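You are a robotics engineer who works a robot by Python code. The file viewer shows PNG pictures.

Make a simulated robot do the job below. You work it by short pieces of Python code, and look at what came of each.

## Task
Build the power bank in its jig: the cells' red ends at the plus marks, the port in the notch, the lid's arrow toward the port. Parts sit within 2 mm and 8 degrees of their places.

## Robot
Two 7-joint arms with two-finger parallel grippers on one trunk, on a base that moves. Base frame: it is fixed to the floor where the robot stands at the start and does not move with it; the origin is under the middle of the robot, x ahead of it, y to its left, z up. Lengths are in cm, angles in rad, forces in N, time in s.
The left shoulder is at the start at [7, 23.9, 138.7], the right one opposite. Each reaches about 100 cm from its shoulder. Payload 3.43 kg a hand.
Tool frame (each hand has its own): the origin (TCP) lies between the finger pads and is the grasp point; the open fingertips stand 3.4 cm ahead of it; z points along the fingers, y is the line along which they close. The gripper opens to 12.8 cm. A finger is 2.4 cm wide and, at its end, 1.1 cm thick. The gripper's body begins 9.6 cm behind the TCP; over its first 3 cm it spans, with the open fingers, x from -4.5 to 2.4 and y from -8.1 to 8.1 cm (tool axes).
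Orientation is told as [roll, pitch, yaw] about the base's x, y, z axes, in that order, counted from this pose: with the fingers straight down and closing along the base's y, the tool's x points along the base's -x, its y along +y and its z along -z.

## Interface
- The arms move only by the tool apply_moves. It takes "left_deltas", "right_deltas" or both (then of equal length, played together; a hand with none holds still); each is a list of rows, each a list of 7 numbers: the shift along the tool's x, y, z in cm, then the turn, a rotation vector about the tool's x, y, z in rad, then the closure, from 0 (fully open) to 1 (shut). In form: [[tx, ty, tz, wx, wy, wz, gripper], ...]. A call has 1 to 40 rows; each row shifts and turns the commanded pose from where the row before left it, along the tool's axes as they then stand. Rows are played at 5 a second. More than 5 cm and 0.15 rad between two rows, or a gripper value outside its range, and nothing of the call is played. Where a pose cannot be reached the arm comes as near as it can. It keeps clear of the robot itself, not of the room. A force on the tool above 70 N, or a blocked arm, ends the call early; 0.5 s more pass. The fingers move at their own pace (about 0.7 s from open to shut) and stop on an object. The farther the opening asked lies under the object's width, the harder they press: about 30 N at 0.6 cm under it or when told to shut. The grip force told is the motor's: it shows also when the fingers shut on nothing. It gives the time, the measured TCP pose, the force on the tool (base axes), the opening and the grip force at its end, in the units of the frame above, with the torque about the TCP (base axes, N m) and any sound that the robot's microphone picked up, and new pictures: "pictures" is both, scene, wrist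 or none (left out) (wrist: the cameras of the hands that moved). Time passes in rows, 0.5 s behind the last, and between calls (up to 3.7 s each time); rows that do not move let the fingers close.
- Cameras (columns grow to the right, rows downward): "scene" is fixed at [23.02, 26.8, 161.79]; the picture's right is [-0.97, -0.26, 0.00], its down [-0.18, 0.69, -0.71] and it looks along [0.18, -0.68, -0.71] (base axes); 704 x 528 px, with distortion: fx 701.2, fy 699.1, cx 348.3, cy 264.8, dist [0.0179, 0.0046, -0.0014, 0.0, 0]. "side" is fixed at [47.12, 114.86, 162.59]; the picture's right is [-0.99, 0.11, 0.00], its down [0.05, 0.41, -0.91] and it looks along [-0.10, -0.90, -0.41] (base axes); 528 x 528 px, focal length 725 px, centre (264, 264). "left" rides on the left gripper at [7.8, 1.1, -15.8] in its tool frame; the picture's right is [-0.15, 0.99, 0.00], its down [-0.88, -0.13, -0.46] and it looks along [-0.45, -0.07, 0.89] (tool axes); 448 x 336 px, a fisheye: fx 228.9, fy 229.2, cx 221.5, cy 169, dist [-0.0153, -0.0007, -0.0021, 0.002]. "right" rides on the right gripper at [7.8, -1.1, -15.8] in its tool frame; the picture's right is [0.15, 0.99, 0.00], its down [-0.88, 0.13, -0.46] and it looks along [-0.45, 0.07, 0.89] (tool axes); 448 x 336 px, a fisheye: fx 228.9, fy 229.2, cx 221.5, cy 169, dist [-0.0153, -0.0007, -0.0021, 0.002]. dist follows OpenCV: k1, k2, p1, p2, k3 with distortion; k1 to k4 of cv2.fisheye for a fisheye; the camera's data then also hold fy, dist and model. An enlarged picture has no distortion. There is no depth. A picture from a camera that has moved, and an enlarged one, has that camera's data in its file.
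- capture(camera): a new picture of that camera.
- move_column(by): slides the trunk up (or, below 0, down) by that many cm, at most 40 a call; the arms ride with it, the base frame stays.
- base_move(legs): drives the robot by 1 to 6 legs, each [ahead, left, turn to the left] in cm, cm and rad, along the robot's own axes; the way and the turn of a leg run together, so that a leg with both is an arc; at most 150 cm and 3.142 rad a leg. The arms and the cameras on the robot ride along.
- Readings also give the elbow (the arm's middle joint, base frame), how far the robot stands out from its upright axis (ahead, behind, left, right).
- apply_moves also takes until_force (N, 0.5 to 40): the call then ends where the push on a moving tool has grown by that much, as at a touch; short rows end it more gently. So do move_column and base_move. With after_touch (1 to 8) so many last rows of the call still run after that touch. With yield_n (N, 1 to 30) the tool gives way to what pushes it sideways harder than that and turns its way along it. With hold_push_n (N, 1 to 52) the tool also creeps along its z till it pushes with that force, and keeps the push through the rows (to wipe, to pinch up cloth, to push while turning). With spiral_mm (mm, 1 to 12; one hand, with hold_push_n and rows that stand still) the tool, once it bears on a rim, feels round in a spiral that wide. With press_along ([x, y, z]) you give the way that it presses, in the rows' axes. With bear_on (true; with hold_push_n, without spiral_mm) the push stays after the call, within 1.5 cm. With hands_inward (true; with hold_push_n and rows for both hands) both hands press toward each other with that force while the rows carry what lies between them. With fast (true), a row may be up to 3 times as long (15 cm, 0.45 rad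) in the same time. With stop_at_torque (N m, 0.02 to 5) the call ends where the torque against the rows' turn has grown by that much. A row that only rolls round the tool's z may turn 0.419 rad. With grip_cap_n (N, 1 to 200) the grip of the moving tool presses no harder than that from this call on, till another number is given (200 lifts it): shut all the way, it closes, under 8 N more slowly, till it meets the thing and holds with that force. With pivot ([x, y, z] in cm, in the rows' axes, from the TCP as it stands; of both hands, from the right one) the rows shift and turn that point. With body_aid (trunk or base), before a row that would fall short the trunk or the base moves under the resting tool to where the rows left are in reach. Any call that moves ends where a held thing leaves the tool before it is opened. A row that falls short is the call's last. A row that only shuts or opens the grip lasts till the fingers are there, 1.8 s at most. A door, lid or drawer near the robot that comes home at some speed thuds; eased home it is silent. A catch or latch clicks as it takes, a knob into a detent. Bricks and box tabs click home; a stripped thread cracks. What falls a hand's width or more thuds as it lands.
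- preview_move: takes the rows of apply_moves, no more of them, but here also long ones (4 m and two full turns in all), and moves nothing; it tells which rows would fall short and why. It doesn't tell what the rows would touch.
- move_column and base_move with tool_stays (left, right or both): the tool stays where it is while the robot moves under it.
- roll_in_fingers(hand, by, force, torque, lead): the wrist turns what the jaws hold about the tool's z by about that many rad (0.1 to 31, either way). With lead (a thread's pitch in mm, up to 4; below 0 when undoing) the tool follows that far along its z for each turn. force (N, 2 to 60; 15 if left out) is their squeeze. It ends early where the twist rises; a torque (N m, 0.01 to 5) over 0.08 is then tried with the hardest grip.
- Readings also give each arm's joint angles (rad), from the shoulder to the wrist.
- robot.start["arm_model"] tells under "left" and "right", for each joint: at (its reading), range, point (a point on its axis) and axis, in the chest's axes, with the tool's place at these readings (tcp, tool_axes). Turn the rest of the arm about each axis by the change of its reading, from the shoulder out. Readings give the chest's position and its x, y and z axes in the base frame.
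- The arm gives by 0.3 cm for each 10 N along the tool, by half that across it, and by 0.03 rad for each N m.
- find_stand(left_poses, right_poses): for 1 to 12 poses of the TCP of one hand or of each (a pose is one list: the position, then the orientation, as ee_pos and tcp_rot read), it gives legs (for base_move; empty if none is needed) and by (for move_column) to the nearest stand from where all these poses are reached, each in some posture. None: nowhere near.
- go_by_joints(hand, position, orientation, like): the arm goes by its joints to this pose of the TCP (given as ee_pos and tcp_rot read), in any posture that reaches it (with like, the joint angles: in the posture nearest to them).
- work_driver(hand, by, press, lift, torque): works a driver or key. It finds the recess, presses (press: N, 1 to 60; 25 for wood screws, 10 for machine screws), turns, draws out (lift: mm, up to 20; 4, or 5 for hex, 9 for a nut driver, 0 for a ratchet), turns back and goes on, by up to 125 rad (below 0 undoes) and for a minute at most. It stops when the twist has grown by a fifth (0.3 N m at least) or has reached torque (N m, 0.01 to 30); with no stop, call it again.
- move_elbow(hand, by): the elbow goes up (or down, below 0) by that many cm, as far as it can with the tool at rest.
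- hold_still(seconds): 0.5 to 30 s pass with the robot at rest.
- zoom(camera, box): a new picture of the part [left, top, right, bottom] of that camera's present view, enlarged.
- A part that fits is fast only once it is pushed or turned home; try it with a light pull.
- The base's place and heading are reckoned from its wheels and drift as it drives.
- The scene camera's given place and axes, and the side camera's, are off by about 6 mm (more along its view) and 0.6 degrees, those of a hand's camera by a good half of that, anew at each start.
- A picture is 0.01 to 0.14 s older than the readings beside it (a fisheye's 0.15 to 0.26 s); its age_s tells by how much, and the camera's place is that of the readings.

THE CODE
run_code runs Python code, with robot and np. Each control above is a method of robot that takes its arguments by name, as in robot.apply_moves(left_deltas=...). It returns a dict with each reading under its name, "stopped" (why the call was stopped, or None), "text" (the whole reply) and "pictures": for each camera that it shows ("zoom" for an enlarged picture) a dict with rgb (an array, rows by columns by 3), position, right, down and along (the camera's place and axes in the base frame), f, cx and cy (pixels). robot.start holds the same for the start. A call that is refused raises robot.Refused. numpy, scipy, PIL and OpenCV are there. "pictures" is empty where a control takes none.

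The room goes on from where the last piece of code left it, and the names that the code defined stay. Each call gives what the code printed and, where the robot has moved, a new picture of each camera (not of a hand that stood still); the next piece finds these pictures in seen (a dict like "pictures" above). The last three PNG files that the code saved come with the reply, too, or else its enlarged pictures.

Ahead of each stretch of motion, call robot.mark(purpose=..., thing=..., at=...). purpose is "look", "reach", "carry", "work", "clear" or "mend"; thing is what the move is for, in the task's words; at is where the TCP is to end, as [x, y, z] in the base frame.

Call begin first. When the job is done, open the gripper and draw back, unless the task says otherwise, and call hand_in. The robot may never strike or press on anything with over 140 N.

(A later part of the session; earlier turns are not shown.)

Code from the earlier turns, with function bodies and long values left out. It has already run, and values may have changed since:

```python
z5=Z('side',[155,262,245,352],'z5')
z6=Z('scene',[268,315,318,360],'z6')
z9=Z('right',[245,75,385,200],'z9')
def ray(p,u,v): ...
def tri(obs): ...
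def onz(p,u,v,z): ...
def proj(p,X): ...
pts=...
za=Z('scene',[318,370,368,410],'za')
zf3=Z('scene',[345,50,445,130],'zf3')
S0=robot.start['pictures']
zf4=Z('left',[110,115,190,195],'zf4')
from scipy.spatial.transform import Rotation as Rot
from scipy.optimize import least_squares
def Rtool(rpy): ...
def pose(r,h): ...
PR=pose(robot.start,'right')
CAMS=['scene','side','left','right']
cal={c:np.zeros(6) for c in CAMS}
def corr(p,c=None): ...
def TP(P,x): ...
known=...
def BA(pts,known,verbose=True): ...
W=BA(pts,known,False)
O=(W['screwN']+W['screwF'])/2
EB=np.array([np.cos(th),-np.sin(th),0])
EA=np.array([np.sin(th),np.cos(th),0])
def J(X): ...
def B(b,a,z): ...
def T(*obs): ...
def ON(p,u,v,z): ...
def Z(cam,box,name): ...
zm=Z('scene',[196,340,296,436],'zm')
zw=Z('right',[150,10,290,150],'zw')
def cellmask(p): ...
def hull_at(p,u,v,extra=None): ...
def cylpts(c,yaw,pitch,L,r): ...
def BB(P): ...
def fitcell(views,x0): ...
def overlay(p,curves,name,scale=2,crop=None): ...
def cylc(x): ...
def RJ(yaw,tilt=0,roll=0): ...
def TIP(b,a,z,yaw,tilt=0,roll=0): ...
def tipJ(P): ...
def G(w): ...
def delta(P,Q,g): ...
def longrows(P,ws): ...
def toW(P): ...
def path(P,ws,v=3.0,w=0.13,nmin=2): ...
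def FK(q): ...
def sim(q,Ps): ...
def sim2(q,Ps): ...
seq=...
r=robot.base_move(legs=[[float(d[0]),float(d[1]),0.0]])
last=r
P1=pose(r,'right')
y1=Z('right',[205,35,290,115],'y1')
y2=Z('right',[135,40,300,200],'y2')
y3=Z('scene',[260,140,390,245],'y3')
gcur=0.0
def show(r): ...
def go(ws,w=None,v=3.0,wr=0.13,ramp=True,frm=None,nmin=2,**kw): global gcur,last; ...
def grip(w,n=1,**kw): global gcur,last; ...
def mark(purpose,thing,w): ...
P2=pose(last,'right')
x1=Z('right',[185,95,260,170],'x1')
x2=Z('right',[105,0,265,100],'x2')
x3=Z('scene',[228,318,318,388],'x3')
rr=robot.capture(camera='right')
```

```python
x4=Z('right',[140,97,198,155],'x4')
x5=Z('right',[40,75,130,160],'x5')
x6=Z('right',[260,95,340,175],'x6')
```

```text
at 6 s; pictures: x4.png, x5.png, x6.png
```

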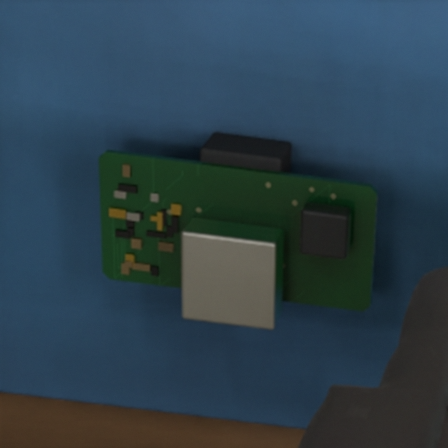

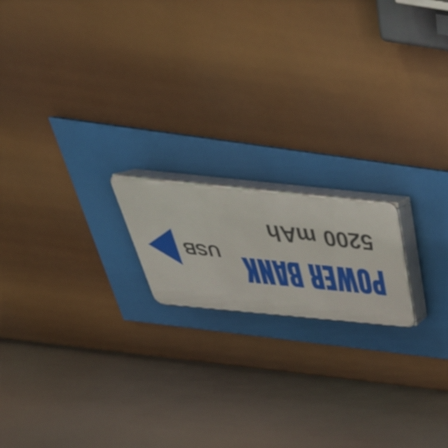

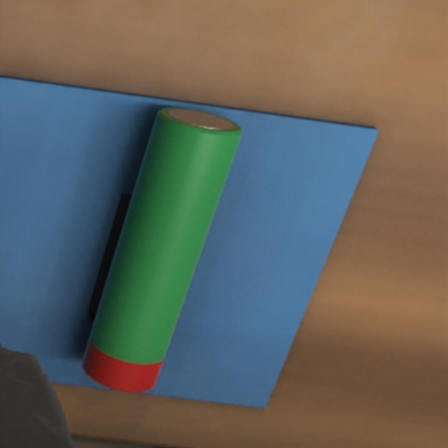

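```python
np.set_printoptions(precision=3,suppress=True,linewidth=160)
def axes(p): 
    A=np.stack([p['right'],p['down'],p['along']],1);u,s,vt=np.linalg.svd(A);return u@vt
Ms=[P[1].T@axes(p) for P,p in((PR,z9),(P1,y1),(P2,x1))]
MR=Rot.from_matrix(Ms).mean().as_matrix();print(MR.T,[np.degrees(Rot.from_matrix(MR.T@m).as_rotvec()) for m in Ms])
MT=np.array([7.8,-1.1,-15.8])
def toolof(p): R=axes(p)@MR.T;return p['position']-R@MT,R
ST={};sd_={};drift=np.zeros(3)
def station(n,*ps):
    if n not in ST: ST[n]=toolof(ps[0]);sd_[n]=np.zeros(6)
    for p in ps: p['st']=n
station(0,z9,zw,S0['right']);station(1,y1,y2);station(2,x1,x2,x4,x5,x6)
def stpose(n,s=None,dr=None):
    s=sd_ if s is None else s;dr=drift if dr is None else dr
    p,R=ST[n];p=p+s[n][:3];R=Rot.from_rotvec(s[n][3:]).as_matrix()@R
    if n!=0:
        Rz=Rot.from_euler('z',dr[2]).as_matrix();p=O+Rz@(p-O)+np.array([dr[0],dr[1],0]);R=Rz@R
    return p,R
def corr(p,c=None,s=None,dr=None):
    c=(cal if c is None else c)[p['cam']]
    if 'st' in p:
        t,R=stpose(p['st'],s,dr);A=R@MR;pos=t+R@MT
    else: A=axes(p);pos=p['position']
    q=dict(p);q['position']=pos+A@c[:3];q['right'],q['down'],q['along']=(A@Rot.from_rotvec(c[3:]).as_matrix()).T
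    return q
knownW=[k for k in known if k[0] is not z9 and k[0] is not zf3]
# tool points: (pic,u,v,station,tool xyz)
knownT=[(zf3,487,77,0,[1.2,-6.4,3.4]),(z9,114,266,0,[1.2,6.4,3.4]),(z9,99,316,0,[-1.2,6.4,3.4]),
(y3,472,97,1,[1.2,-6.4,3.4]),(y3,372,82,1,[-1.2,-6.4,3.4]),(y3,316,459,1,[1.2,6.4,3.4]),(y2,76,258,1,[1.2,-6.4,3.4]),(y2,76,313,1,[-1.2,-6.4,3.4]),(y2,404,305,1,[1.2,6.4,3.4]),(y2,387,357,1,[-1.2,6.4,3.4]),
(x3,402,217,2,[1.2,-1.56,3.4]),(x3,294,150,2,[-1.2,-1.56,3.4]),(x3,283,343,2,[1.2,1.56,3.4]),(x1,132,222,2,[1.2,-1.56,3.4]),(x1,338,252,2,[1.2,1.56,3.4])]
pts['plusA']=pts.pop('plusA(far from robot)')
for n,a,b in [('screwN',(344,330),(404,214)),('screwF',(59,164),(54,158)),('plusA',(171,262.5),(199,213.5)),('plusB',(197,211),(198,143)),('c_x+y+',(280,358),(343,270)),('c_x-y+',(337,257),(360,124)),('c_x-y-',(137,137),(86,76)),('c_x+y-',(84,247),(103,234))]:
    pts[n]+=[(y1,*a),(x2,*b)]
pts['mat3']+=[(y2,61,109),(x5,49,117)];pts['mat4']+=[(y2,33,193),(x5,123,319)];pts['mat1']+=[(y2,377,362),(x6,265,408)];pts['mat2']+=[(y2,420,300),(x6,376,129)]
pts['port_f+']=[(z6,220,240),(z5,227,215),(x4,275,327)]
pts['port_b+']=[(z6,312,289),(z5,263,218),(x4,276,241)]
pts['port_b-']=[(z6,382,214),(z5,273,202),(x4,182,233)]
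pts['port_f-']=[(z6,290,166),(z5,238,200),(x4,181,320)]
pts['nub2']=[(zm,553,198),(z5,290,301),(zf4,70,43),(x3,427,437),(x1,231,81)]
pts['minus1']=[(zm,376,458),(z5,252,410),(zf4,266,53),(x6,200,119)]
def BA2(verbose=True):
    global drift,W
    names=list(pts);sn=list(ST);ns=len(sn)
    X0=np.array([tri([(corr(p),u,v) for p,u,v in pts[n]])[0] for n in names])
    def un(x): return {k:x[6*i:6*i+6] for i,k in enumerate(CAMS)},{k:x[27+6*i:33+6*i] for i,k in enumerate(sn)},x[24:27],x[27+6*ns:].reshape(-1,3)
    def f(x):
        c,s,dr,X=un(x);res=[];cache={};sp={k:stpose(k,s,dr) for k in sn}
        def E(p,u,v,Xn,s0):
            if id(p) not in cache: cache[id(p)]=corr(p,c,s,dr)
            q=cache[id(p)];d=Xn-q['position'];z=d@q['along'];k=z/p['f'];sg=np.hypot(s0,k*1.0)
            return [(d@q['right']-(u-p['cx'])*k)/sg,(d@q['down']-(v-p['cy'])*k)/sg]
        for n,Xn in zip(names,X):
            for p,u,v in pts[n]: res+=E(p,u,v,Xn,0.015)
        for p,u,v,Xn in knownW: res+=E(p,u,v,Xn,0.12)
        for p,u,v,k,xt in knownT: res+=E(p,u,v,TP(sp[k],xt),0.035)
        for k in CAMS:
            q=1 if k in('scene','side') else .55
            res+=list(c[k][:3]/(np.array([.5,.5,.9])*q))+list(c[k][3:]/(0.008*q))
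        for k in sn: res+=list(s[k][:3]/0.05)+list(s[k][3:]/0.0015)
        res+=list(dr/[.4,.4,.006])
        i=names.index
        for a,b in[('screwN','screwF'),('plusA','plusB'),('mat1','mat3'),('mat2','mat4'),('mat1','mat2'),('c_x+y+','c_x-y-'),('c_x-y+','c_x+y-')]: res.append((X[i(a),2]-X[i(b),2])/0.01)
        return np.array(res)
    x0=np.concatenate([cal[k] for k in CAMS]+[drift]+[sd_[k] for k in sn]+[X0.ravel()])
    r=least_squares(f,x0,loss='soft_l1',x_scale='jac',max_nfev=30)
    c,s,drift,X=un(r.x);cal.update(c);sd_.update(s);W=dict(zip(names,X))
    if verbose:
        print('rms',np.std(r.fun),'drift',drift)
        for k in CAMS: print(k,cal[k][:3],np.degrees(cal[k][3:]))
        for k in sn: print('st',k,sd_[k][:3],np.degrees(sd_[k][3:]),toW(stpose(k)))
        for n in names: print(n,J(W[n]),T(*pts[n])[1])
        for p,u,v,k,xt in knownT:
            o,d=ray(corr(p),u,v);print(p['cam'],k,round(np.linalg.norm(np.cross(TP(stpose(k),xt)-o,d)),2),end='; ')
BA2();print('\nreading',toW(P1),toW(P2))
```

```text
[[ 0.148  0.989  0.   ]
 [-0.88   0.131 -0.456]
 [-0.452  0.067  0.89 ]] [array([ 0.034, -0.02 ,  0.034]), array([-0.017,  0.029, -0.035]), array([-0.017, -0.009,  0.002])]
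rms 0.6981359199138615 drift [0.086 0.137 0.   ]
scene [ 0.63  -0.922  0.355] [0.039 0.407 0.151]
side [ 0.319 -0.275  0.502] [-0.206 -0.124  0.437]
left [-0.315  0.193 -0.163] [ 0.174 -0.072  0.225]
right [-0.209  0.35  -0.064] [-0.092  0.074 -0.094]
st 0 [ 0.013  0.015 -0.053] [ 0.004 -0.022 -0.024] [ 11.283 -25.97  113.588  18.723  -0.125  -0.054]
st 1 [-0.018  0.11   0.019] [0.057 0.012 0.025] [  6.578  -2.231 113.588  18.864  -0.111  -0.184]
st 2 [ 0.019 -0.088  0.002] [-0.026  0.014 -0.004] [10.746  5.85  91.212 -0.865  3.852 -0.08 ]
screwN [-0.026  7.086 86.665] [0.02, 0.01, 0.05, 0.06, 0.02, 0.06]
screwF [ 0.001 -7.09  86.665] [0.02, 0.02, 0.02, 0.02, 0.02]
plusB [-1.123 -1.197 87.419] [0.01, 0.01, 0.01, 0.01, 0.01]
c_x+y+ [ 2.237  4.8   88.325] [0.03, 0.06, 0.01, 0.1, 0.06, 0.03]
c_x-y+ [-2.307  4.76  88.291] [0.02, 0.07, 0.07, 0.03, 0.05, 0.02]
c_x-y- [-2.28  -4.749 88.323] [0.02, 0.01, 0.02, 0.03, 0.03, 0.0]
c_x+y- [ 2.27  -4.758 88.289] [0.02, 0.02, 0.01, 0.04, 0.05, 0.03]
mat1 [14.619 18.044 86.285] [0.01, 0.07, 0.06, 0.07, 0.06, 0.07]
mat2 [ 7.171 17.95  86.286] [0.02, 0.08, 0.12, 0.06, 0.09, 0.06]
mat3 [  7.285 -17.864  86.287] [0.05, 0.03, 0.07, 0.04, 0.03, 0.02]
mat4 [ 14.673 -17.867  86.287] [0.01, 0.03, 0.08, 0.08, 0.03, 0.03]
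plusA [ 1.097 -1.196 87.42 ] [0.01, 0.0, 0.01, 0.01, 0.01]
port_f+ [12.122  0.753 88.031] [0.02, 0.04, 0.03]
port_b+ [10.762  0.743 88.046] [0.03, 0.0, 0.03]
port_b- [10.795 -0.63  88.017] [0.01, 0.01, 0.01]
port_f- [12.193 -0.673 87.932] [0.02, 0.01, 0.03]
nub2 [ 8.27   5.595 87.269] [0.02, 0.02, 0.02, 0.03, 0.02]
minus1 [ 7.271 13.522 87.294] [0.01, 0.04, 0.03, 0.02]
scene 0 0.04; right 0 0.08; right 0 0.11; scene 1 0.01; scene 1 0.01; scene 1 0.02; right 1 0.1; right 1 0.05; right 1 0.08; right 1 0.03; scene 2 0.04; scene 2 0.07; scene 2 0.07; right 2 0.09; right 2 0.04; 
reading [  6.677  -2.374 113.44   18.785  -0.115  -0.115] [10.741  5.679 91.048 -0.867  3.839 -0.115]
at 6 s; pictures: none, as the robot has not moved
```

```python
OFF=stpose(2)[0]-P2[0]
def cur(): P=pose(last,'right');return P[0]+OFF,P[1]
go([(11.2,5.55,89,-1,4),(11.25,5.53,86.88,-1,4)],v=1.3,frm=stpose(2));print(toW(cur()))
w1=Z('right',[185,95,260,170],'w1');w2=Z('scene',[228,328,318,398],'w2')
```

```text
5 rows
tip [11.172  5.473 86.777 -0.752  3.782  0.172] w 3.12 grip 0.0 F(b,a,z) [-0.062 -0.127 -0.1  ] T [0.03, -0.01, -0.02] stopped None
  elbow [-16.078 -17.022 118.55 ] [0.035, 1.112, -0.347, 1.943, 0.976, -1.433, 0.84] chest [3.65, 23.64, 138.66]
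  >> right joints allow a turn about the tool's z of: [2.793, -4.014]
[11.177  5.647 86.942 -0.752  3.782  0.172]
at 7 s; pictures: scene, right, side, w1.png, w2.png
```

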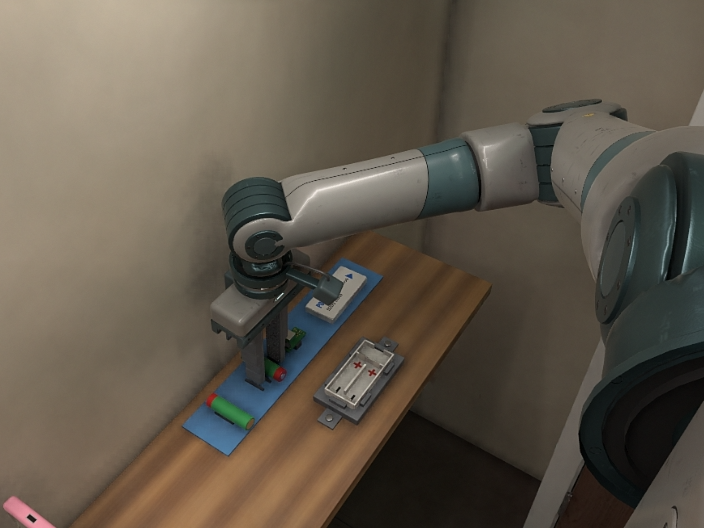

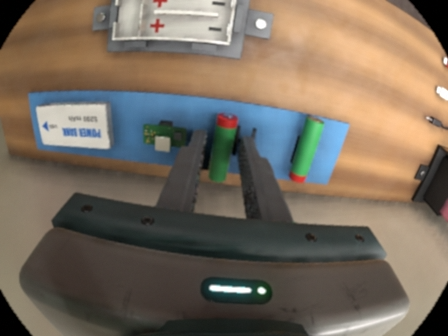

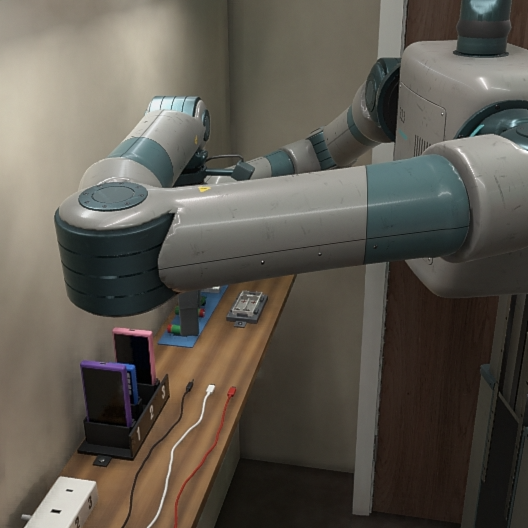

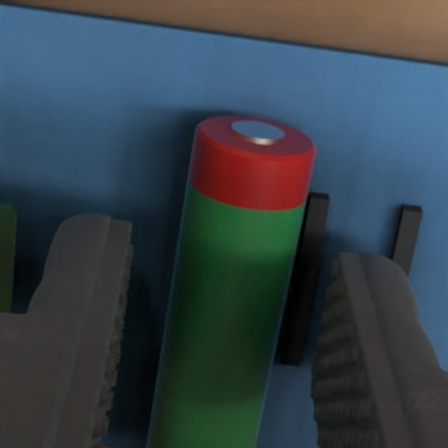

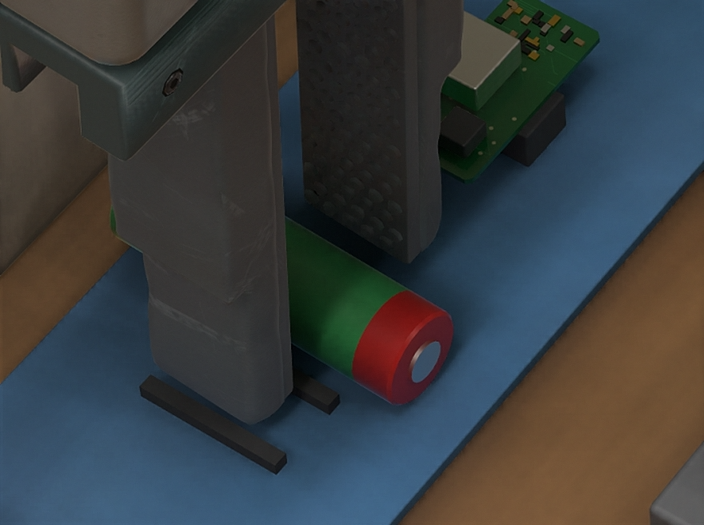

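```python
w3=Z('right',[85,0,280,110],'w3');w4=Z('right',[135,107,195,167],'w4')
station(3,w1,w3,w4)
pts['nub2']+=[(w1,257,130)]
knownT+=[(w2,410,264,3,[1.2,-1.56,3.4]),(w2,304,198,3,[-1.2,-1.56,3.4]),(w2,294,391,3,[1.2,1.56,3.4])]
BA2(False);print(toW(stpose(3)),J(W['nub2']),sd_[3])
P=stpose(3);nubT=P[1].T@(W['nub2']-P[0]);print(nubT)
if J(W['nub2'])[2]-toW(P)[2]>0.26:
    grip(0,grip_cap_n=18)
    w5=Z('right',[185,105,260,190],'w5')
```

```text
[11.192  5.502 86.972 -0.929  3.939  0.221] [ 8.254  5.576 87.206] [ 0.128  0.008  0.055 -0.    -0.    -0.   ]
[2.916 0.025 2.965]
at 7 s; pictures: w3.png, w4.png
```

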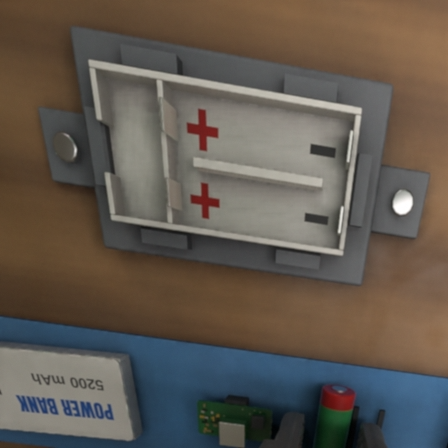

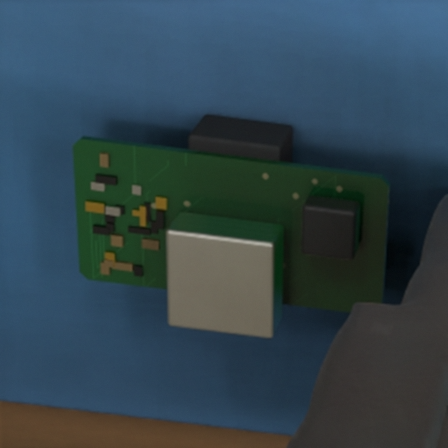

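```python
for n,a in [('screwN',(402,202)),('screwF',(65.5,147)),('plusA',(205,200.5)),('plusB',(203,130)),('c_x+y+',(344,255)),('c_x-y+',(362,109)),('c_x-y-',(89,59)),('c_x+y-',(111,219))]: pts[n]+=[(w3,*a)]
for n,a in [('port_f+',(273,335)),('port_b+',(275,237)),('port_b-',(168,229)),('port_f-',(168,326))]: pts[n]+=[(w4,*a)]
BA2(False);print(toW(stpose(3)),J(W['nub2']),sd_[3])
last=robot.apply_moves(right_deltas=[[0,0,0.13,0,0,0,gcur],[0,0,0,0,0,0,1.0]],grip_cap_n=18);gcur=1.0;show(last)
w5=Z('right',[185,105,260,190],'w5');w6=Z('scene',[228,328,318,398],'w6')
```

```text
[11.12   5.485 87.336 -0.848  3.908  0.257] [ 8.255  5.557 87.255] [ 0.057  0.007  0.419 -0.     0.001  0.001]
tip [11.104  5.409 86.648 -0.924  3.953 -0.115] w 1.75 grip 12.5 F(b,a,z) [1.13  1.021 0.9  ] T [0.06, -0.01, -0.05] stopped None
  elbow [-15.853 -16.754 118.73 ] [0.028, 1.114, -0.344, 1.941, 0.976, -1.421, 0.838] chest [3.66, 23.66, 138.66]
  >> right joints allow a turn about the tool's z of: [2.793, -4.014]
at 8 s; pictures: scene, right, side, w5.png, w6.png
```

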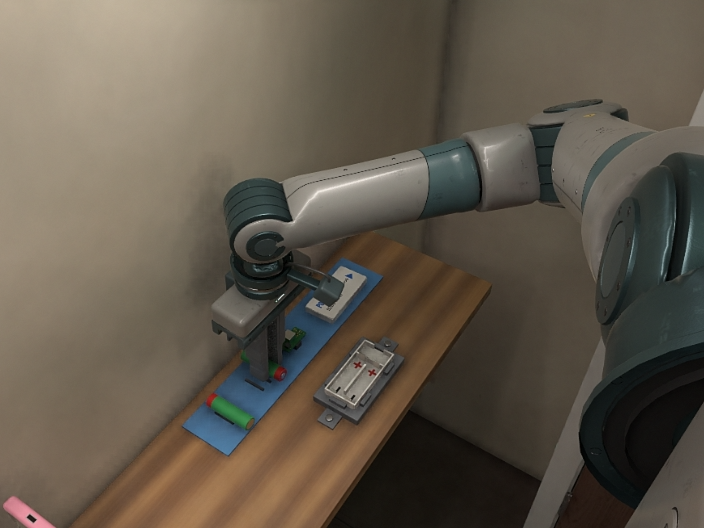

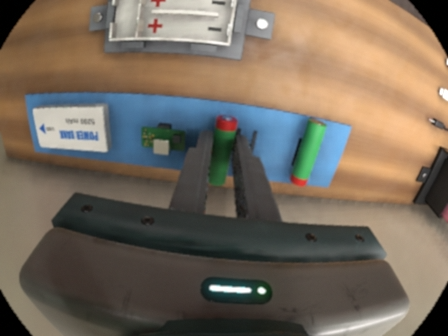

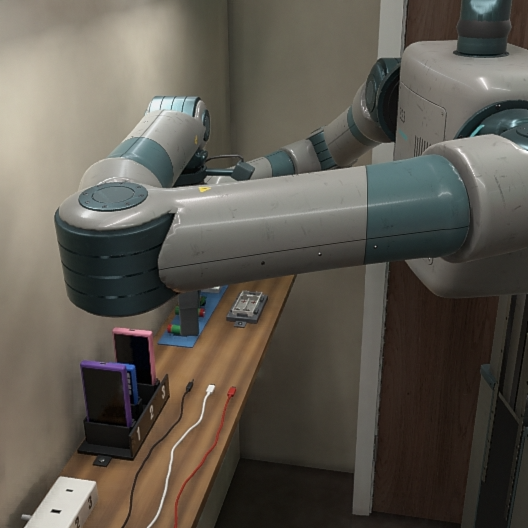

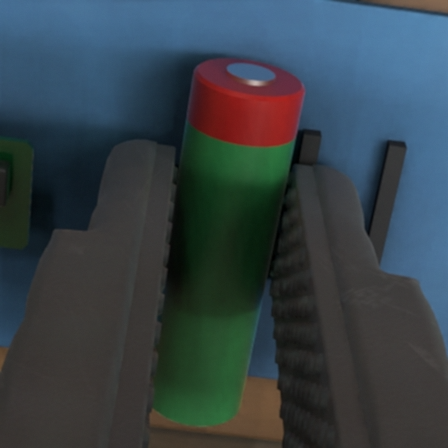

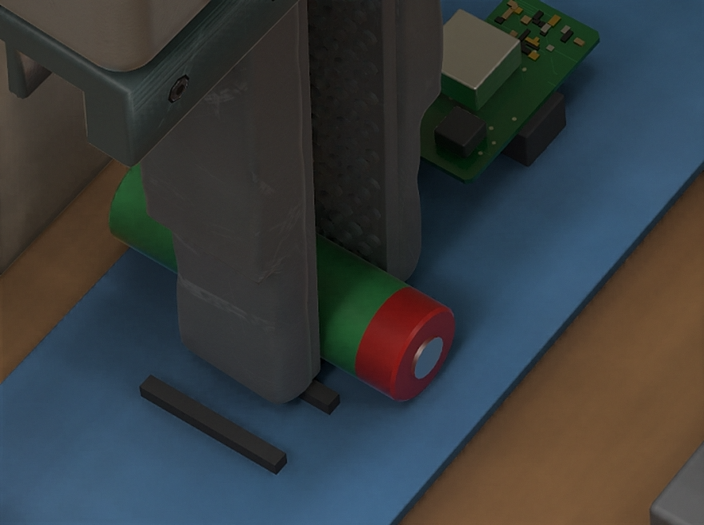

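```python
BA2()
print()
for p in (w1,w3,w4,w5,x2): print(p['position'],p['f'],p['cx'],p['cy'],p['age_s'],toW(toolof(p)))
w7=Z('right',[85,0,280,110],'w7');print(w7['f'],w7['cx'],w7['cy'],toW(toolof(w7)))
w8=Z('right',[185,105,260,190],'w8')
```

```text
rms 0.9901207941905508 drift [0.098 0.182 0.   ]
scene [ 0.524 -0.855  0.412] [0.083 0.484 0.104]
side [ 0.278 -0.24   0.621] [-0.186 -0.104  0.387]
left [-0.308  0.203 -0.149] [ 0.219 -0.107  0.211]
right [-0.216  0.422 -0.115] [ 0.007  0.059 -0.139]
st 0 [ 0.018  0.013 -0.049] [ 0.004 -0.033 -0.035] [ 11.289 -25.97  113.592  18.711  -0.114  -0.054]
st 1 [-0.024  0.084  0.014] [0.057 0.01  0.014] [  6.578  -2.211 113.583  18.855  -0.109  -0.184]
st 2 [-0.015 -0.136 -0.058] [-0.002  0.001 -0.03 ] [10.727  5.842 91.152 -0.892  3.856 -0.107]
st 3 [0.057 0.007 0.419] [-0.026  0.038  0.037] [11.12   5.485 87.336 -0.848  3.908  0.257]
screwN [-0.052  7.058 86.677] [0.03, 0.02, 0.05, 0.06, 0.02, 0.05, 0.04]
screwF [-0.015 -7.113 86.677] [0.02, 0.02, 0.02, 0.01, 0.01, 0.02]
plusB [-1.141 -1.217 87.438] [0.01, 0.01, 0.01, 0.01, 0.01, 0.01]
c_x+y+ [ 2.214  4.788 88.344] [0.03, 0.06, 0.02, 0.11, 0.05, 0.03, 0.03]
c_x-y+ [-2.322  4.741 88.304] [0.02, 0.08, 0.07, 0.04, 0.04, 0.02, 0.03]
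c_x-y- [-2.297 -4.77  88.342] [0.02, 0.0, 0.02, 0.03, 0.03, 0.01, 0.01]
c_x+y- [ 2.253 -4.783 88.302] [0.02, 0.02, 0.01, 0.04, 0.05, 0.03, 0.01]
mat1 [14.584 18.013 86.292] [0.01, 0.07, 0.05, 0.07, 0.05, 0.07]
mat2 [ 7.145 17.923 86.293] [0.03, 0.08, 0.12, 0.06, 0.08, 0.06]
mat3 [  7.268 -17.901  86.293] [0.05, 0.03, 0.07, 0.04, 0.02, 0.02]
mat4 [ 14.654 -17.897  86.294] [0.02, 0.02, 0.08, 0.07, 0.01, 0.03]
plusA [ 1.076 -1.217 87.438] [0.01, 0.0, 0.01, 0.01, 0.02, 0.01]
port_f+ [12.091  0.729 88.031] [0.02, 0.04, 0.02, 0.02]
port_b+ [10.712  0.726 88.05 ] [0.05, 0.01, 0.01, 0.06]
port_b- [10.761 -0.646 88.029] [0.01, 0.01, 0.02, 0.02]
port_f- [12.173 -0.689 87.948] [0.03, 0.01, 0.03, 0.01]
nub2 [ 8.255  5.557 87.255] [0.03, 0.03, 0.02, 0.03, 0.01, 0.02]
minus1 [ 7.247 13.498 87.302] [0.01, 0.04, 0.03, 0.02]
scene 0 0.04; right 0 0.1; right 0 0.09; scene 1 0.01; scene 1 0.01; scene 1 0.02; right 1 0.14; right 1 0.06; right 1 0.1; right 1 0.05; scene 2 0.07; scene 2 0.08; scene 2 0.03; right 2 0.11; right 2 0.06; scene 3 0.13; scene 3 0.15; scene 3 0.25; 
[ 37.78 -23.65 105.54] 1303.9 217.8 441.8 0.224 [11.037  5.256 86.917 -0.897  3.935  0.219]
[ 37.78 -23.65 105.54] 363.5 328.2 475.3 0.224 [11.037  5.256 86.917 -0.897  3.935  0.219]
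[ 37.78 -23.65 105.54] 1529.8 625.9 454.4 0.224 [11.037  5.256 86.917 -0.897  3.935  0.219]
[ 37.94 -23.7  105.43] 1170.4 218.4 339.2 0.222 [11.232  5.385 86.826 -0.851  4.017 -0.131]
[ 37.58 -23.16 109.84] 462.0 336.2 539.9 0.208 [10.664  5.77  91.21  -0.873  3.857 -0.11 ]
363.5 328.2 475.3 [11.232  5.385 86.826 -0.851  4.017 -0.131]
at 8 s; pictures: w7.png, w8.png
```

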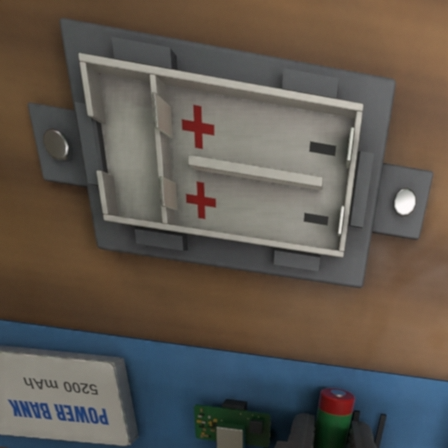

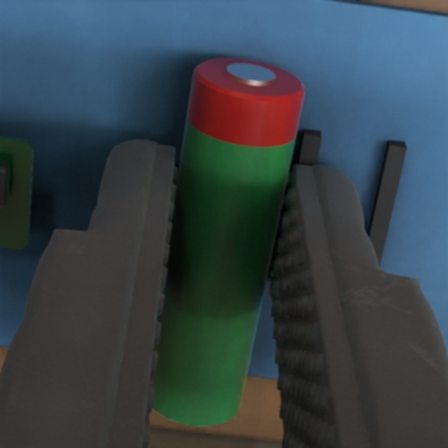

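```python
import inspect
SIG={3:1.0,2:0.2}
knownT=[k for k in knownT if k[3]!=3]
station(4,w7,w8)
for n,a in [('screwN',(405,202)),('screwF',(55.5,144.5)),('plusA',(201,200)),('plusB',(198.5,127)),('c_x+y+',(345,256)),('c_x-y+',(364,105)),('c_x-y-',(79,53)),('c_x+y-',(104,219))]: pts[n]+=[(w7,*a)]
knownT+=[(w6,321,371,4,[1.2,.9,3.4]),(w8,175,147,4,[1.2,-.9,3.4]),(w8,295,164,4,[1.2,.9,3.4])]
def BA2(verbose=True):
    global drift,W
    names=list(pts);sn=list(ST);ns=len(sn)
    X0=np.array([tri([(corr(p),u,v) for p,u,v in pts[n]])[0] for n in names])
    def un(x): return {k:x[6*i:6*i+6] for i,k in enumerate(CAMS)},{k:x[27+6*i:33+6*i] for i,k in enumerate(sn)},x[24:27],x[27+6*ns:].reshape(-1,3)
    def f(x):
        c,s,dr,X=un(x);res=[];cache={};sp={k:stpose(k,s,dr) for k in sn}
        def E(p,u,v,Xn,s0):
            if id(p) not in cache: cache[id(p)]=corr(p,c,s,dr)
            q=cache[id(p)];d=Xn-q['position'];z=d@q['along'];k=z/p['f'];sg=np.hypot(s0,k*1.0)
            return [(d@q['right']-(u-p['cx'])*k)/sg,(d@q['down']-(v-p['cy'])*k)/sg]
        for n,Xn in zip(names,X):
            for p,u,v in pts[n]: res+=E(p,u,v,Xn,0.015)
        for p,u,v,Xn in knownW: res+=E(p,u,v,Xn,0.12)
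        for p,u,v,k,xt in knownT: res+=E(p,u,v,TP(sp[k],xt),0.035)
        for k in CAMS:
            q=1 if k in('scene','side') else .55
            res+=list(c[k][:3]/(np.array([.5,.5,.9])*q))+list(c[k][3:]/(0.008*q))
        for k in sn: res+=list(s[k][:3]/SIG.get(k,0.06))+list(s[k][3:]/0.002)
        res+=list(dr/[.4,.4,.006])
        i=names.index
        for a,b in[('screwN','screwF'),('plusA','plusB'),('mat1','mat3'),('mat2','mat4'),('mat1','mat2'),('c_x+y+','c_x-y-'),('c_x-y+','c_x+y-')]: res.append((X[i(a),2]-X[i(b),2])/0.01)
        return np.array(res)
    x0=np.concatenate([cal[k] for k in CAMS]+[drift]+[sd_[k] for k in sn]+[X0.ravel()])
    r=least_squares(f,x0,loss='soft_l1',x_scale='jac',max_nfev=30)
    c,s,drift,X=un(r.x);cal.update(c);sd_.update(s);W=dict(zip(names,X))
    if verbose:
        print('rms',np.std(r.fun),'drift',drift)
        for k in CAMS: print(k,cal[k][:3],np.degrees(cal[k][3:]))
        for k in sn: print('st',k,sd_[k][:3],np.degrees(sd_[k][3:]),toW(stpose(k)))
        for n in names: print(n,J(W[n]),T(*pts[n])[1])
        for p,u,v,k,xt in knownT:
            o,d=ray(corr(p),u,v);print(p['cam'],k,round(np.linalg.norm(np.cross(TP(stpose(k),xt)-o,d)),2),end='; ')
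        print()
BA2()
P=stpose(4);n_,res=T((w8,251,73),(w6,430,358));print(n_,res,P[1].T@(B(*n_)-P[0]))
```

```text
rms 0.7396045978253479 drift [0.024 0.166 0.001]
scene [ 0.677 -0.812  0.413] [0.112 0.362 0.211]
side [ 0.357 -0.23   0.56 ] [-0.193 -0.151  0.499]
left [-0.307  0.167 -0.139] [ 0.095 -0.098  0.217]
right [-0.202  0.309 -0.103] [-0.189  0.029 -0.098]
st 0 [ 0.016  0.021 -0.068] [ 0.005 -0.029 -0.033] [ 11.284 -25.963 113.573  18.713  -0.119  -0.054]
st 1 [0.031 0.098 0.017] [ 0.044 -0.04   0.017] [  6.566  -2.214 113.586  18.897  -0.059  -0.171]
st 2 [ 0.143 -0.145 -0.025] [ 0.004  0.001 -0.038] [10.811  5.853 91.186 -0.86   3.855 -0.114]
st 3 [0.227 0.002 0.515] [ 0.009 -0.003  0.023] [11.216  5.507 87.432 -0.825  3.936  0.209]
st 4 [-0.05  -0.047  0.013] [-0.024  0.055  0.011] [11.162  5.497 86.839 -0.786  3.973 -0.09 ]
screwN [ 0.013  7.083 86.658] [0.02, 0.02, 0.05, 0.06, 0.02, 0.05, 0.03, 0.02]
screwF [ 0.056 -7.084 86.657] [0.02, 0.02, 0.01, 0.02, 0.01, 0.01, 0.02]
plusB [-1.075 -1.192 87.415] [0.01, 0.01, 0.02, 0.01, 0.0, 0.01, 0.01]
c_x+y+ [ 2.276  4.813 88.321] [0.03, 0.06, 0.02, 0.11, 0.05, 0.04, 0.03, 0.01]
c_x-y+ [-2.256  4.768 88.284] [0.03, 0.08, 0.06, 0.04, 0.04, 0.01, 0.02, 0.02]
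c_x-y- [-2.231 -4.742 88.319] [0.02, 0.01, 0.02, 0.03, 0.03, 0.0, 0.01, 0.01]
c_x+y- [ 2.315 -4.761 88.283] [0.02, 0.02, 0.01, 0.04, 0.05, 0.03, 0.02, 0.01]
mat1 [14.668 18.034 86.291] [0.01, 0.07, 0.06, 0.07, 0.04, 0.06]
mat2 [ 7.222 17.939 86.291] [0.03, 0.08, 0.12, 0.07, 0.08, 0.05]
mat3 [  7.33  -17.86   86.292] [0.05, 0.03, 0.07, 0.03, 0.03, 0.02]
mat4 [ 14.723 -17.875  86.292] [0.02, 0.03, 0.08, 0.09, 0.01, 0.03]
plusA [ 1.141 -1.195 87.416] [0.01, 0.01, 0.01, 0.01, 0.01, 0.01, 0.01]
port_f+ [12.17   0.742 88.031] [0.01, 0.04, 0.03, 0.01]
port_b+ [10.781  0.739 88.045] [0.05, 0.01, 0.02, 0.04]
port_b- [10.837 -0.635 88.02 ] [0.01, 0.01, 0.01, 0.0]
port_f- [12.252 -0.679 87.946] [0.03, 0.02, 0.02, 0.03]
nub2 [ 8.33   5.577 87.252] [0.02, 0.03, 0.01, 0.03, 0.02, 0.02]
minus1 [ 7.32  13.514 87.292] [0.01, 0.04, 0.03, 0.02]
scene 0 0.03; right 0 0.07; right 0 0.12; scene 1 0.01; scene 1 0.01; scene 1 0.03; right 1 0.1; right 1 0.07; right 1 0.07; right 1 0.03; scene 2 0.06; scene 2 0.09; scene 2 0.05; right 2 0.1; right 2 0.03; scene 4 0.08; right 4 0.17; right 4 0.13; 
[ 8.319  5.507 87.274] [0.0, 0.0] [ 2.806 -0.028  2.769]
at 8 s; pictures: none, as the robot has not moved
```

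```python
w9=Z('right',[195,0,255,58],'w9');w10=Z('right',[105,0,175,60],'w10');station(4,w9,w10)
def rect(b0,b1,a0,a1,z): return BB(np.array([[b0,a0,z],[b1,a0,z],[b1,a1,z],[b0,a1,z],[b0,a0,z]]))
cb=0.03
def casem(): return [rect(cb-2.28,cb+2.28,-4.77,4.77,88.31)]+[rect(cb+s*1.11-.45,cb+s*1.11+.45,4.44,4.54,88.77) for s in(-1,1)]+[rect(cb+s*1.11-.45,cb+s*1.11+.45,-2.28,-2.18,88.77) for s in(-1,1)]
overlay(w9,casem(),'o1');overlay(w10,casem(),'o2');overlay(za,casem(),'o3')
```

```text
at 8 s; pictures: o1.png, o2.png, o3.png
```

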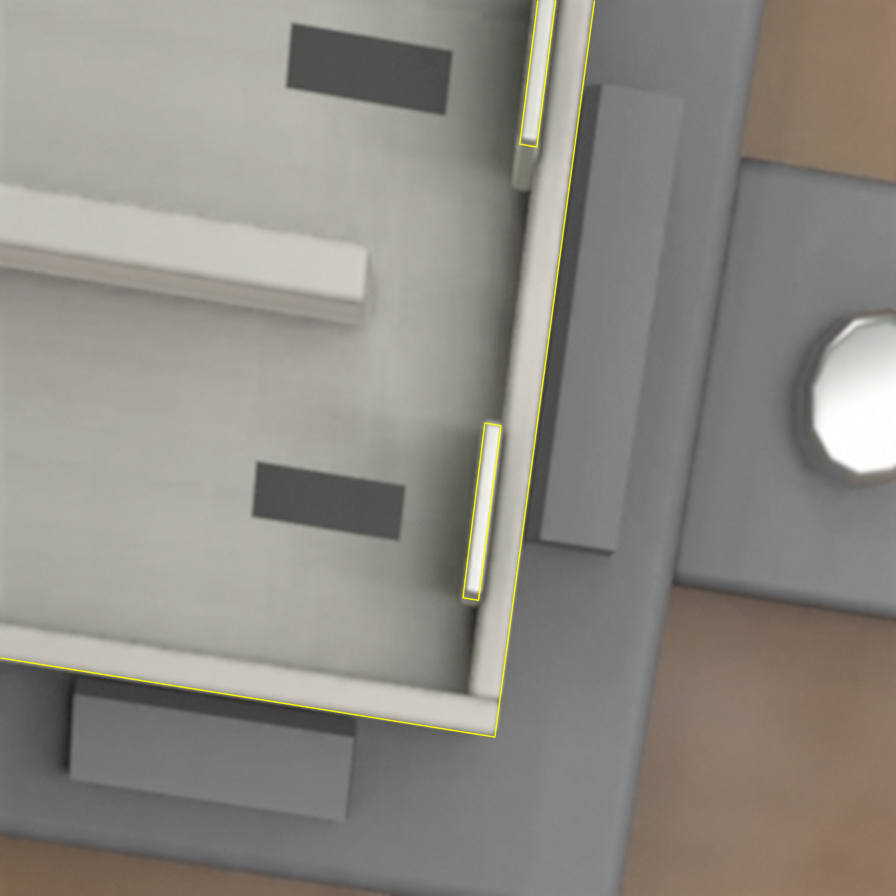

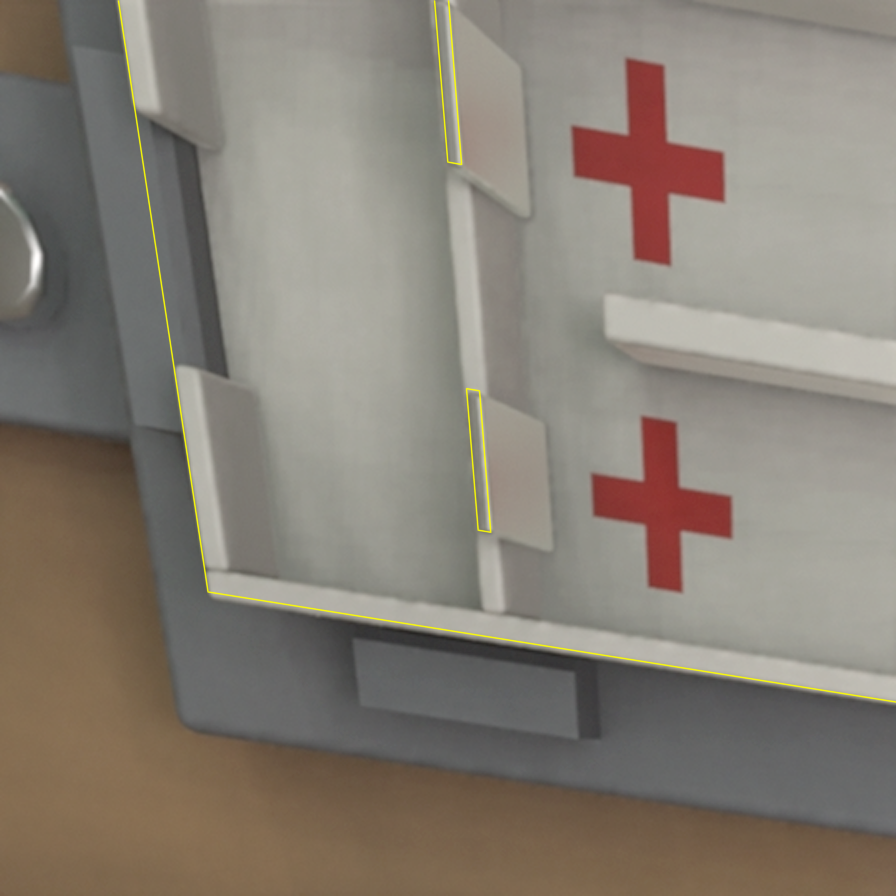

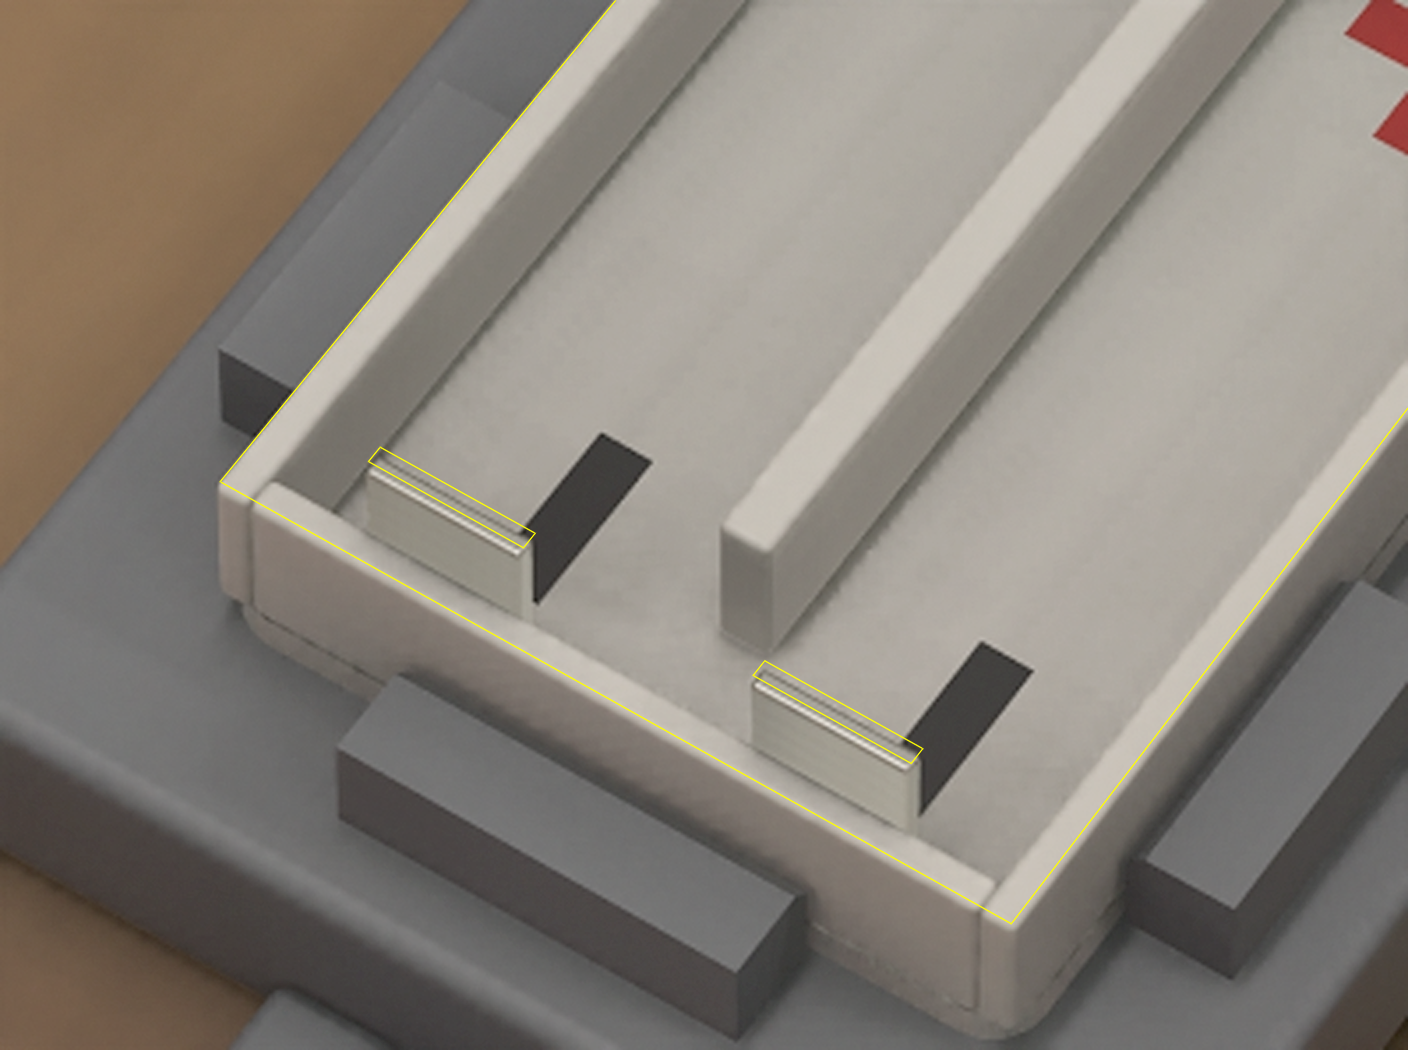

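```python
def casem(): return [rect(cb-2.28,cb+2.28,-4.77,4.77,88.31)]+[rect(cb+s*1.11-.45,cb+s*1.11+.45,4.46,4.55,88.73) for s in(-1,1)]+[rect(cb+s*1.11-.45,cb+s*1.11+.45,-2.30,-2.21,88.73) for s in(-1,1)]
CMD=stpose(4)
def go(ws,w=None,v=3.0,wr=0.13,ramp=(0,0.7),frm=None,nmin=2,still=2,**kw):
    global last,gcur,CMD
    P=CMD if frm is None else frm
    rows,Ps=path(P,ws,v,wr,nmin)
    g=gcur if w is None else G(w)
    u=np.arange(1,len(rows)+1)/len(rows)
    rows[:,6]=gcur+(g-gcur)*np.clip((u-ramp[0])/(ramp[1]-ramp[0]),0,1)
    rows=rows.tolist()+[[0,0,0,0,0,0,g]]*still
    pv=robot.preview_move(right_deltas=rows)['text']
    if 'every row' not in pv: print(pv);return
    last=robot.apply_moves(right_deltas=rows,**kw);gcur=g;CMD=Ps[-1]
    print(len(rows),'rows');show(last);return last
def ZP(cam,X,half,name,aspect=None):
    p=dict(robot.capture(camera=cam)['pictures'][cam]);p['cam']=cam
    u,v=proj(corr(p),B(*X))[0];hv=half*(0.75 if cam=='scene' else 1)
    H,Wd=p['rgb'].shape[:2]
    return Z(cam,[max(0,u-half),max(0,v-hv),min(Wd,u+half),min(H,v+hv)],name)
mark('carry','first cell',(-1.08,0.72,88.4,90,4))
go([(10.9,5.5,89.5,0,4),(7.5,4.3,92,18,4),(1,1.6,92,70,4),(-1.08,0.72,89.7,90,4)]);
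v1=ZP('right',(0,-0.5,88.5),68,'v1');v2=Z('scene',[300,325,420,435],'v2');v3=Z('side',[215,272,290,335],'v3')
```

```text
19 rows
tip [-1.004  0.667 89.457 89.775  3.667  0.172] w 1.71 grip 17.7 F(b,a,z) [-0.814 -1.019 -0.5  ] T [-0.01, 0.04, 0.0] stopped None
  elbow [-13.371 -20.576 140.92 ] [-0.48, 1.703, -0.401, 2.18, 1.1, -0.737, -0.436] chest [3.62, 23.62, 138.67]
  >> right joints allow a turn about the tool's z of: [3.491, -4.887]
at 12 s; pictures: scene, right, side, v1.png, v2.png, v3.png
```

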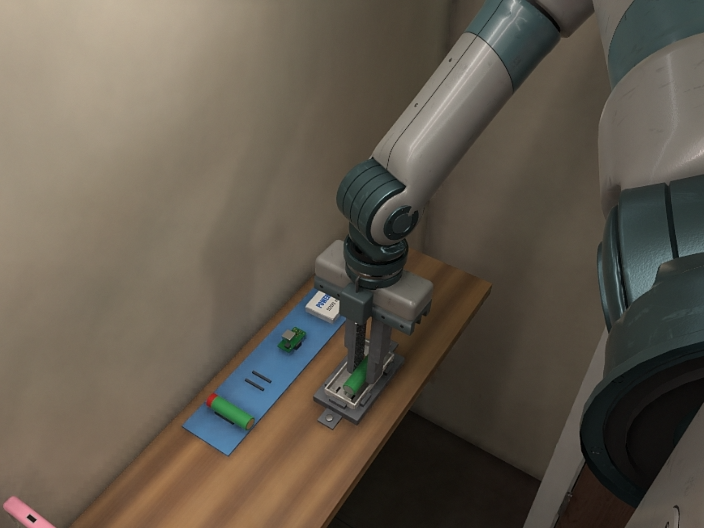

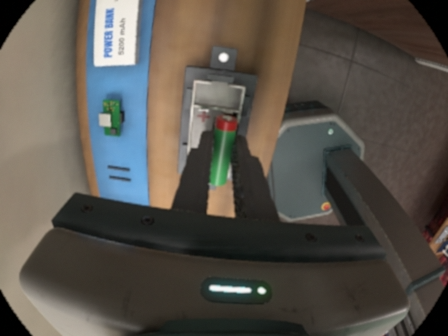

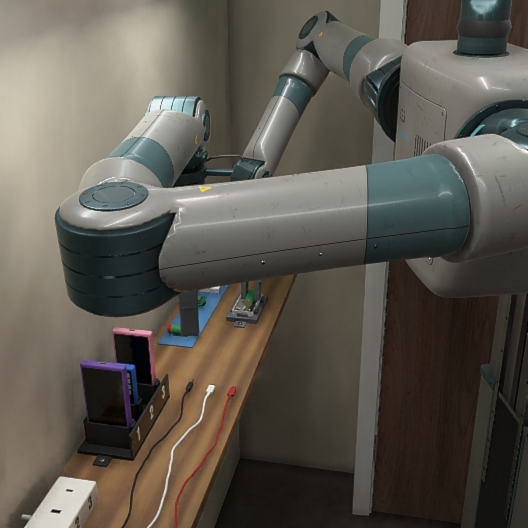

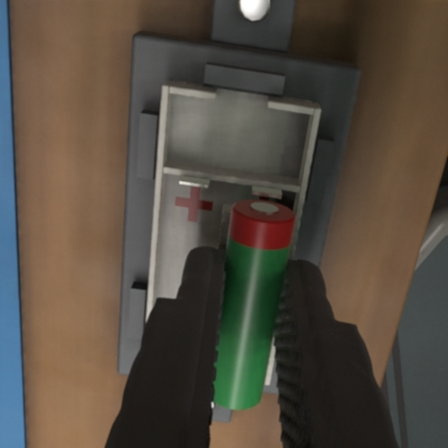

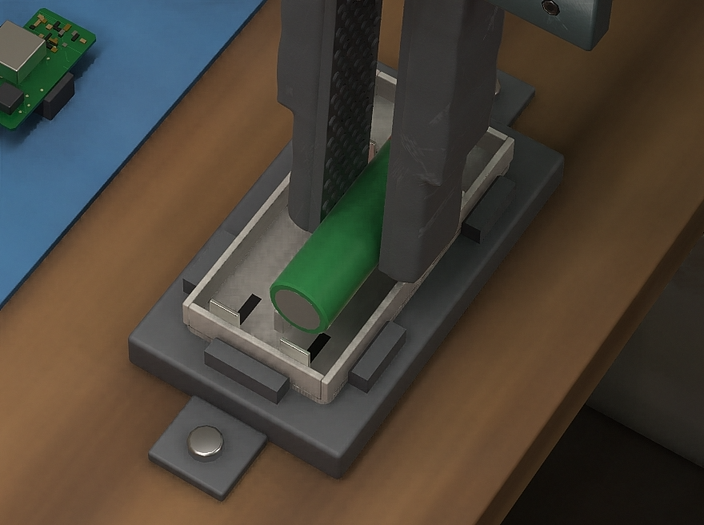

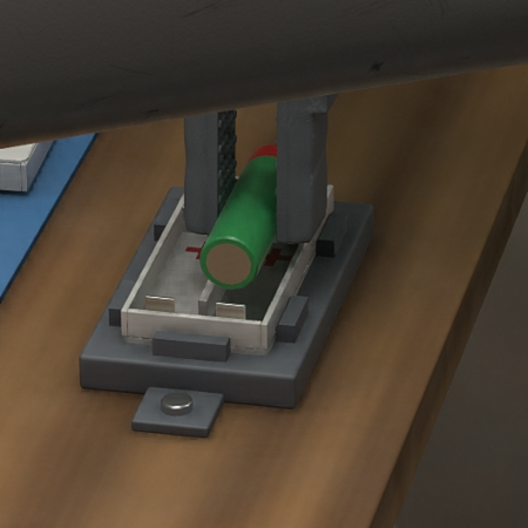

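```python
v4=Z('right',[175,42,265,137],'v4');station(5,v1,v4)
for n,a in [('plusA',(194,204)),('c_x-y-',(320,103)),('c_x+y-',(162,86))]: pts[n]+=[(v1,*a)]
BA2(False);print(toW(stpose(5)),sd_[5])
print('minus',T((v2,297,310),(v3,229,264)))
P=stpose(5);print('nub pred',J(TP(P,[2.806,-0.028,2.769])),proj(corr(v1),TP(P,[2.806,-0.028,2.769])),proj(corr(v4),TP(P,[2.806,-0.028,2.769])))
overlay(v4,casem(),'o1')
v5=Z('scene',[318,370,368,410],'v5')
```

```text
[-1.025  0.667 89.528 89.722  3.656  0.216] [-0.035 -0.048 -0.007 -0.     0.    -0.001]
minus (array([-1.013,  4.309, 90.044]), [0.01, 0.01])
nub pred [-1.013 -2.174 89.979] [[264.857 207.484]] [[255.453 368.789]]
at 12 s; pictures: v4.png, o1.png, v5.png
```

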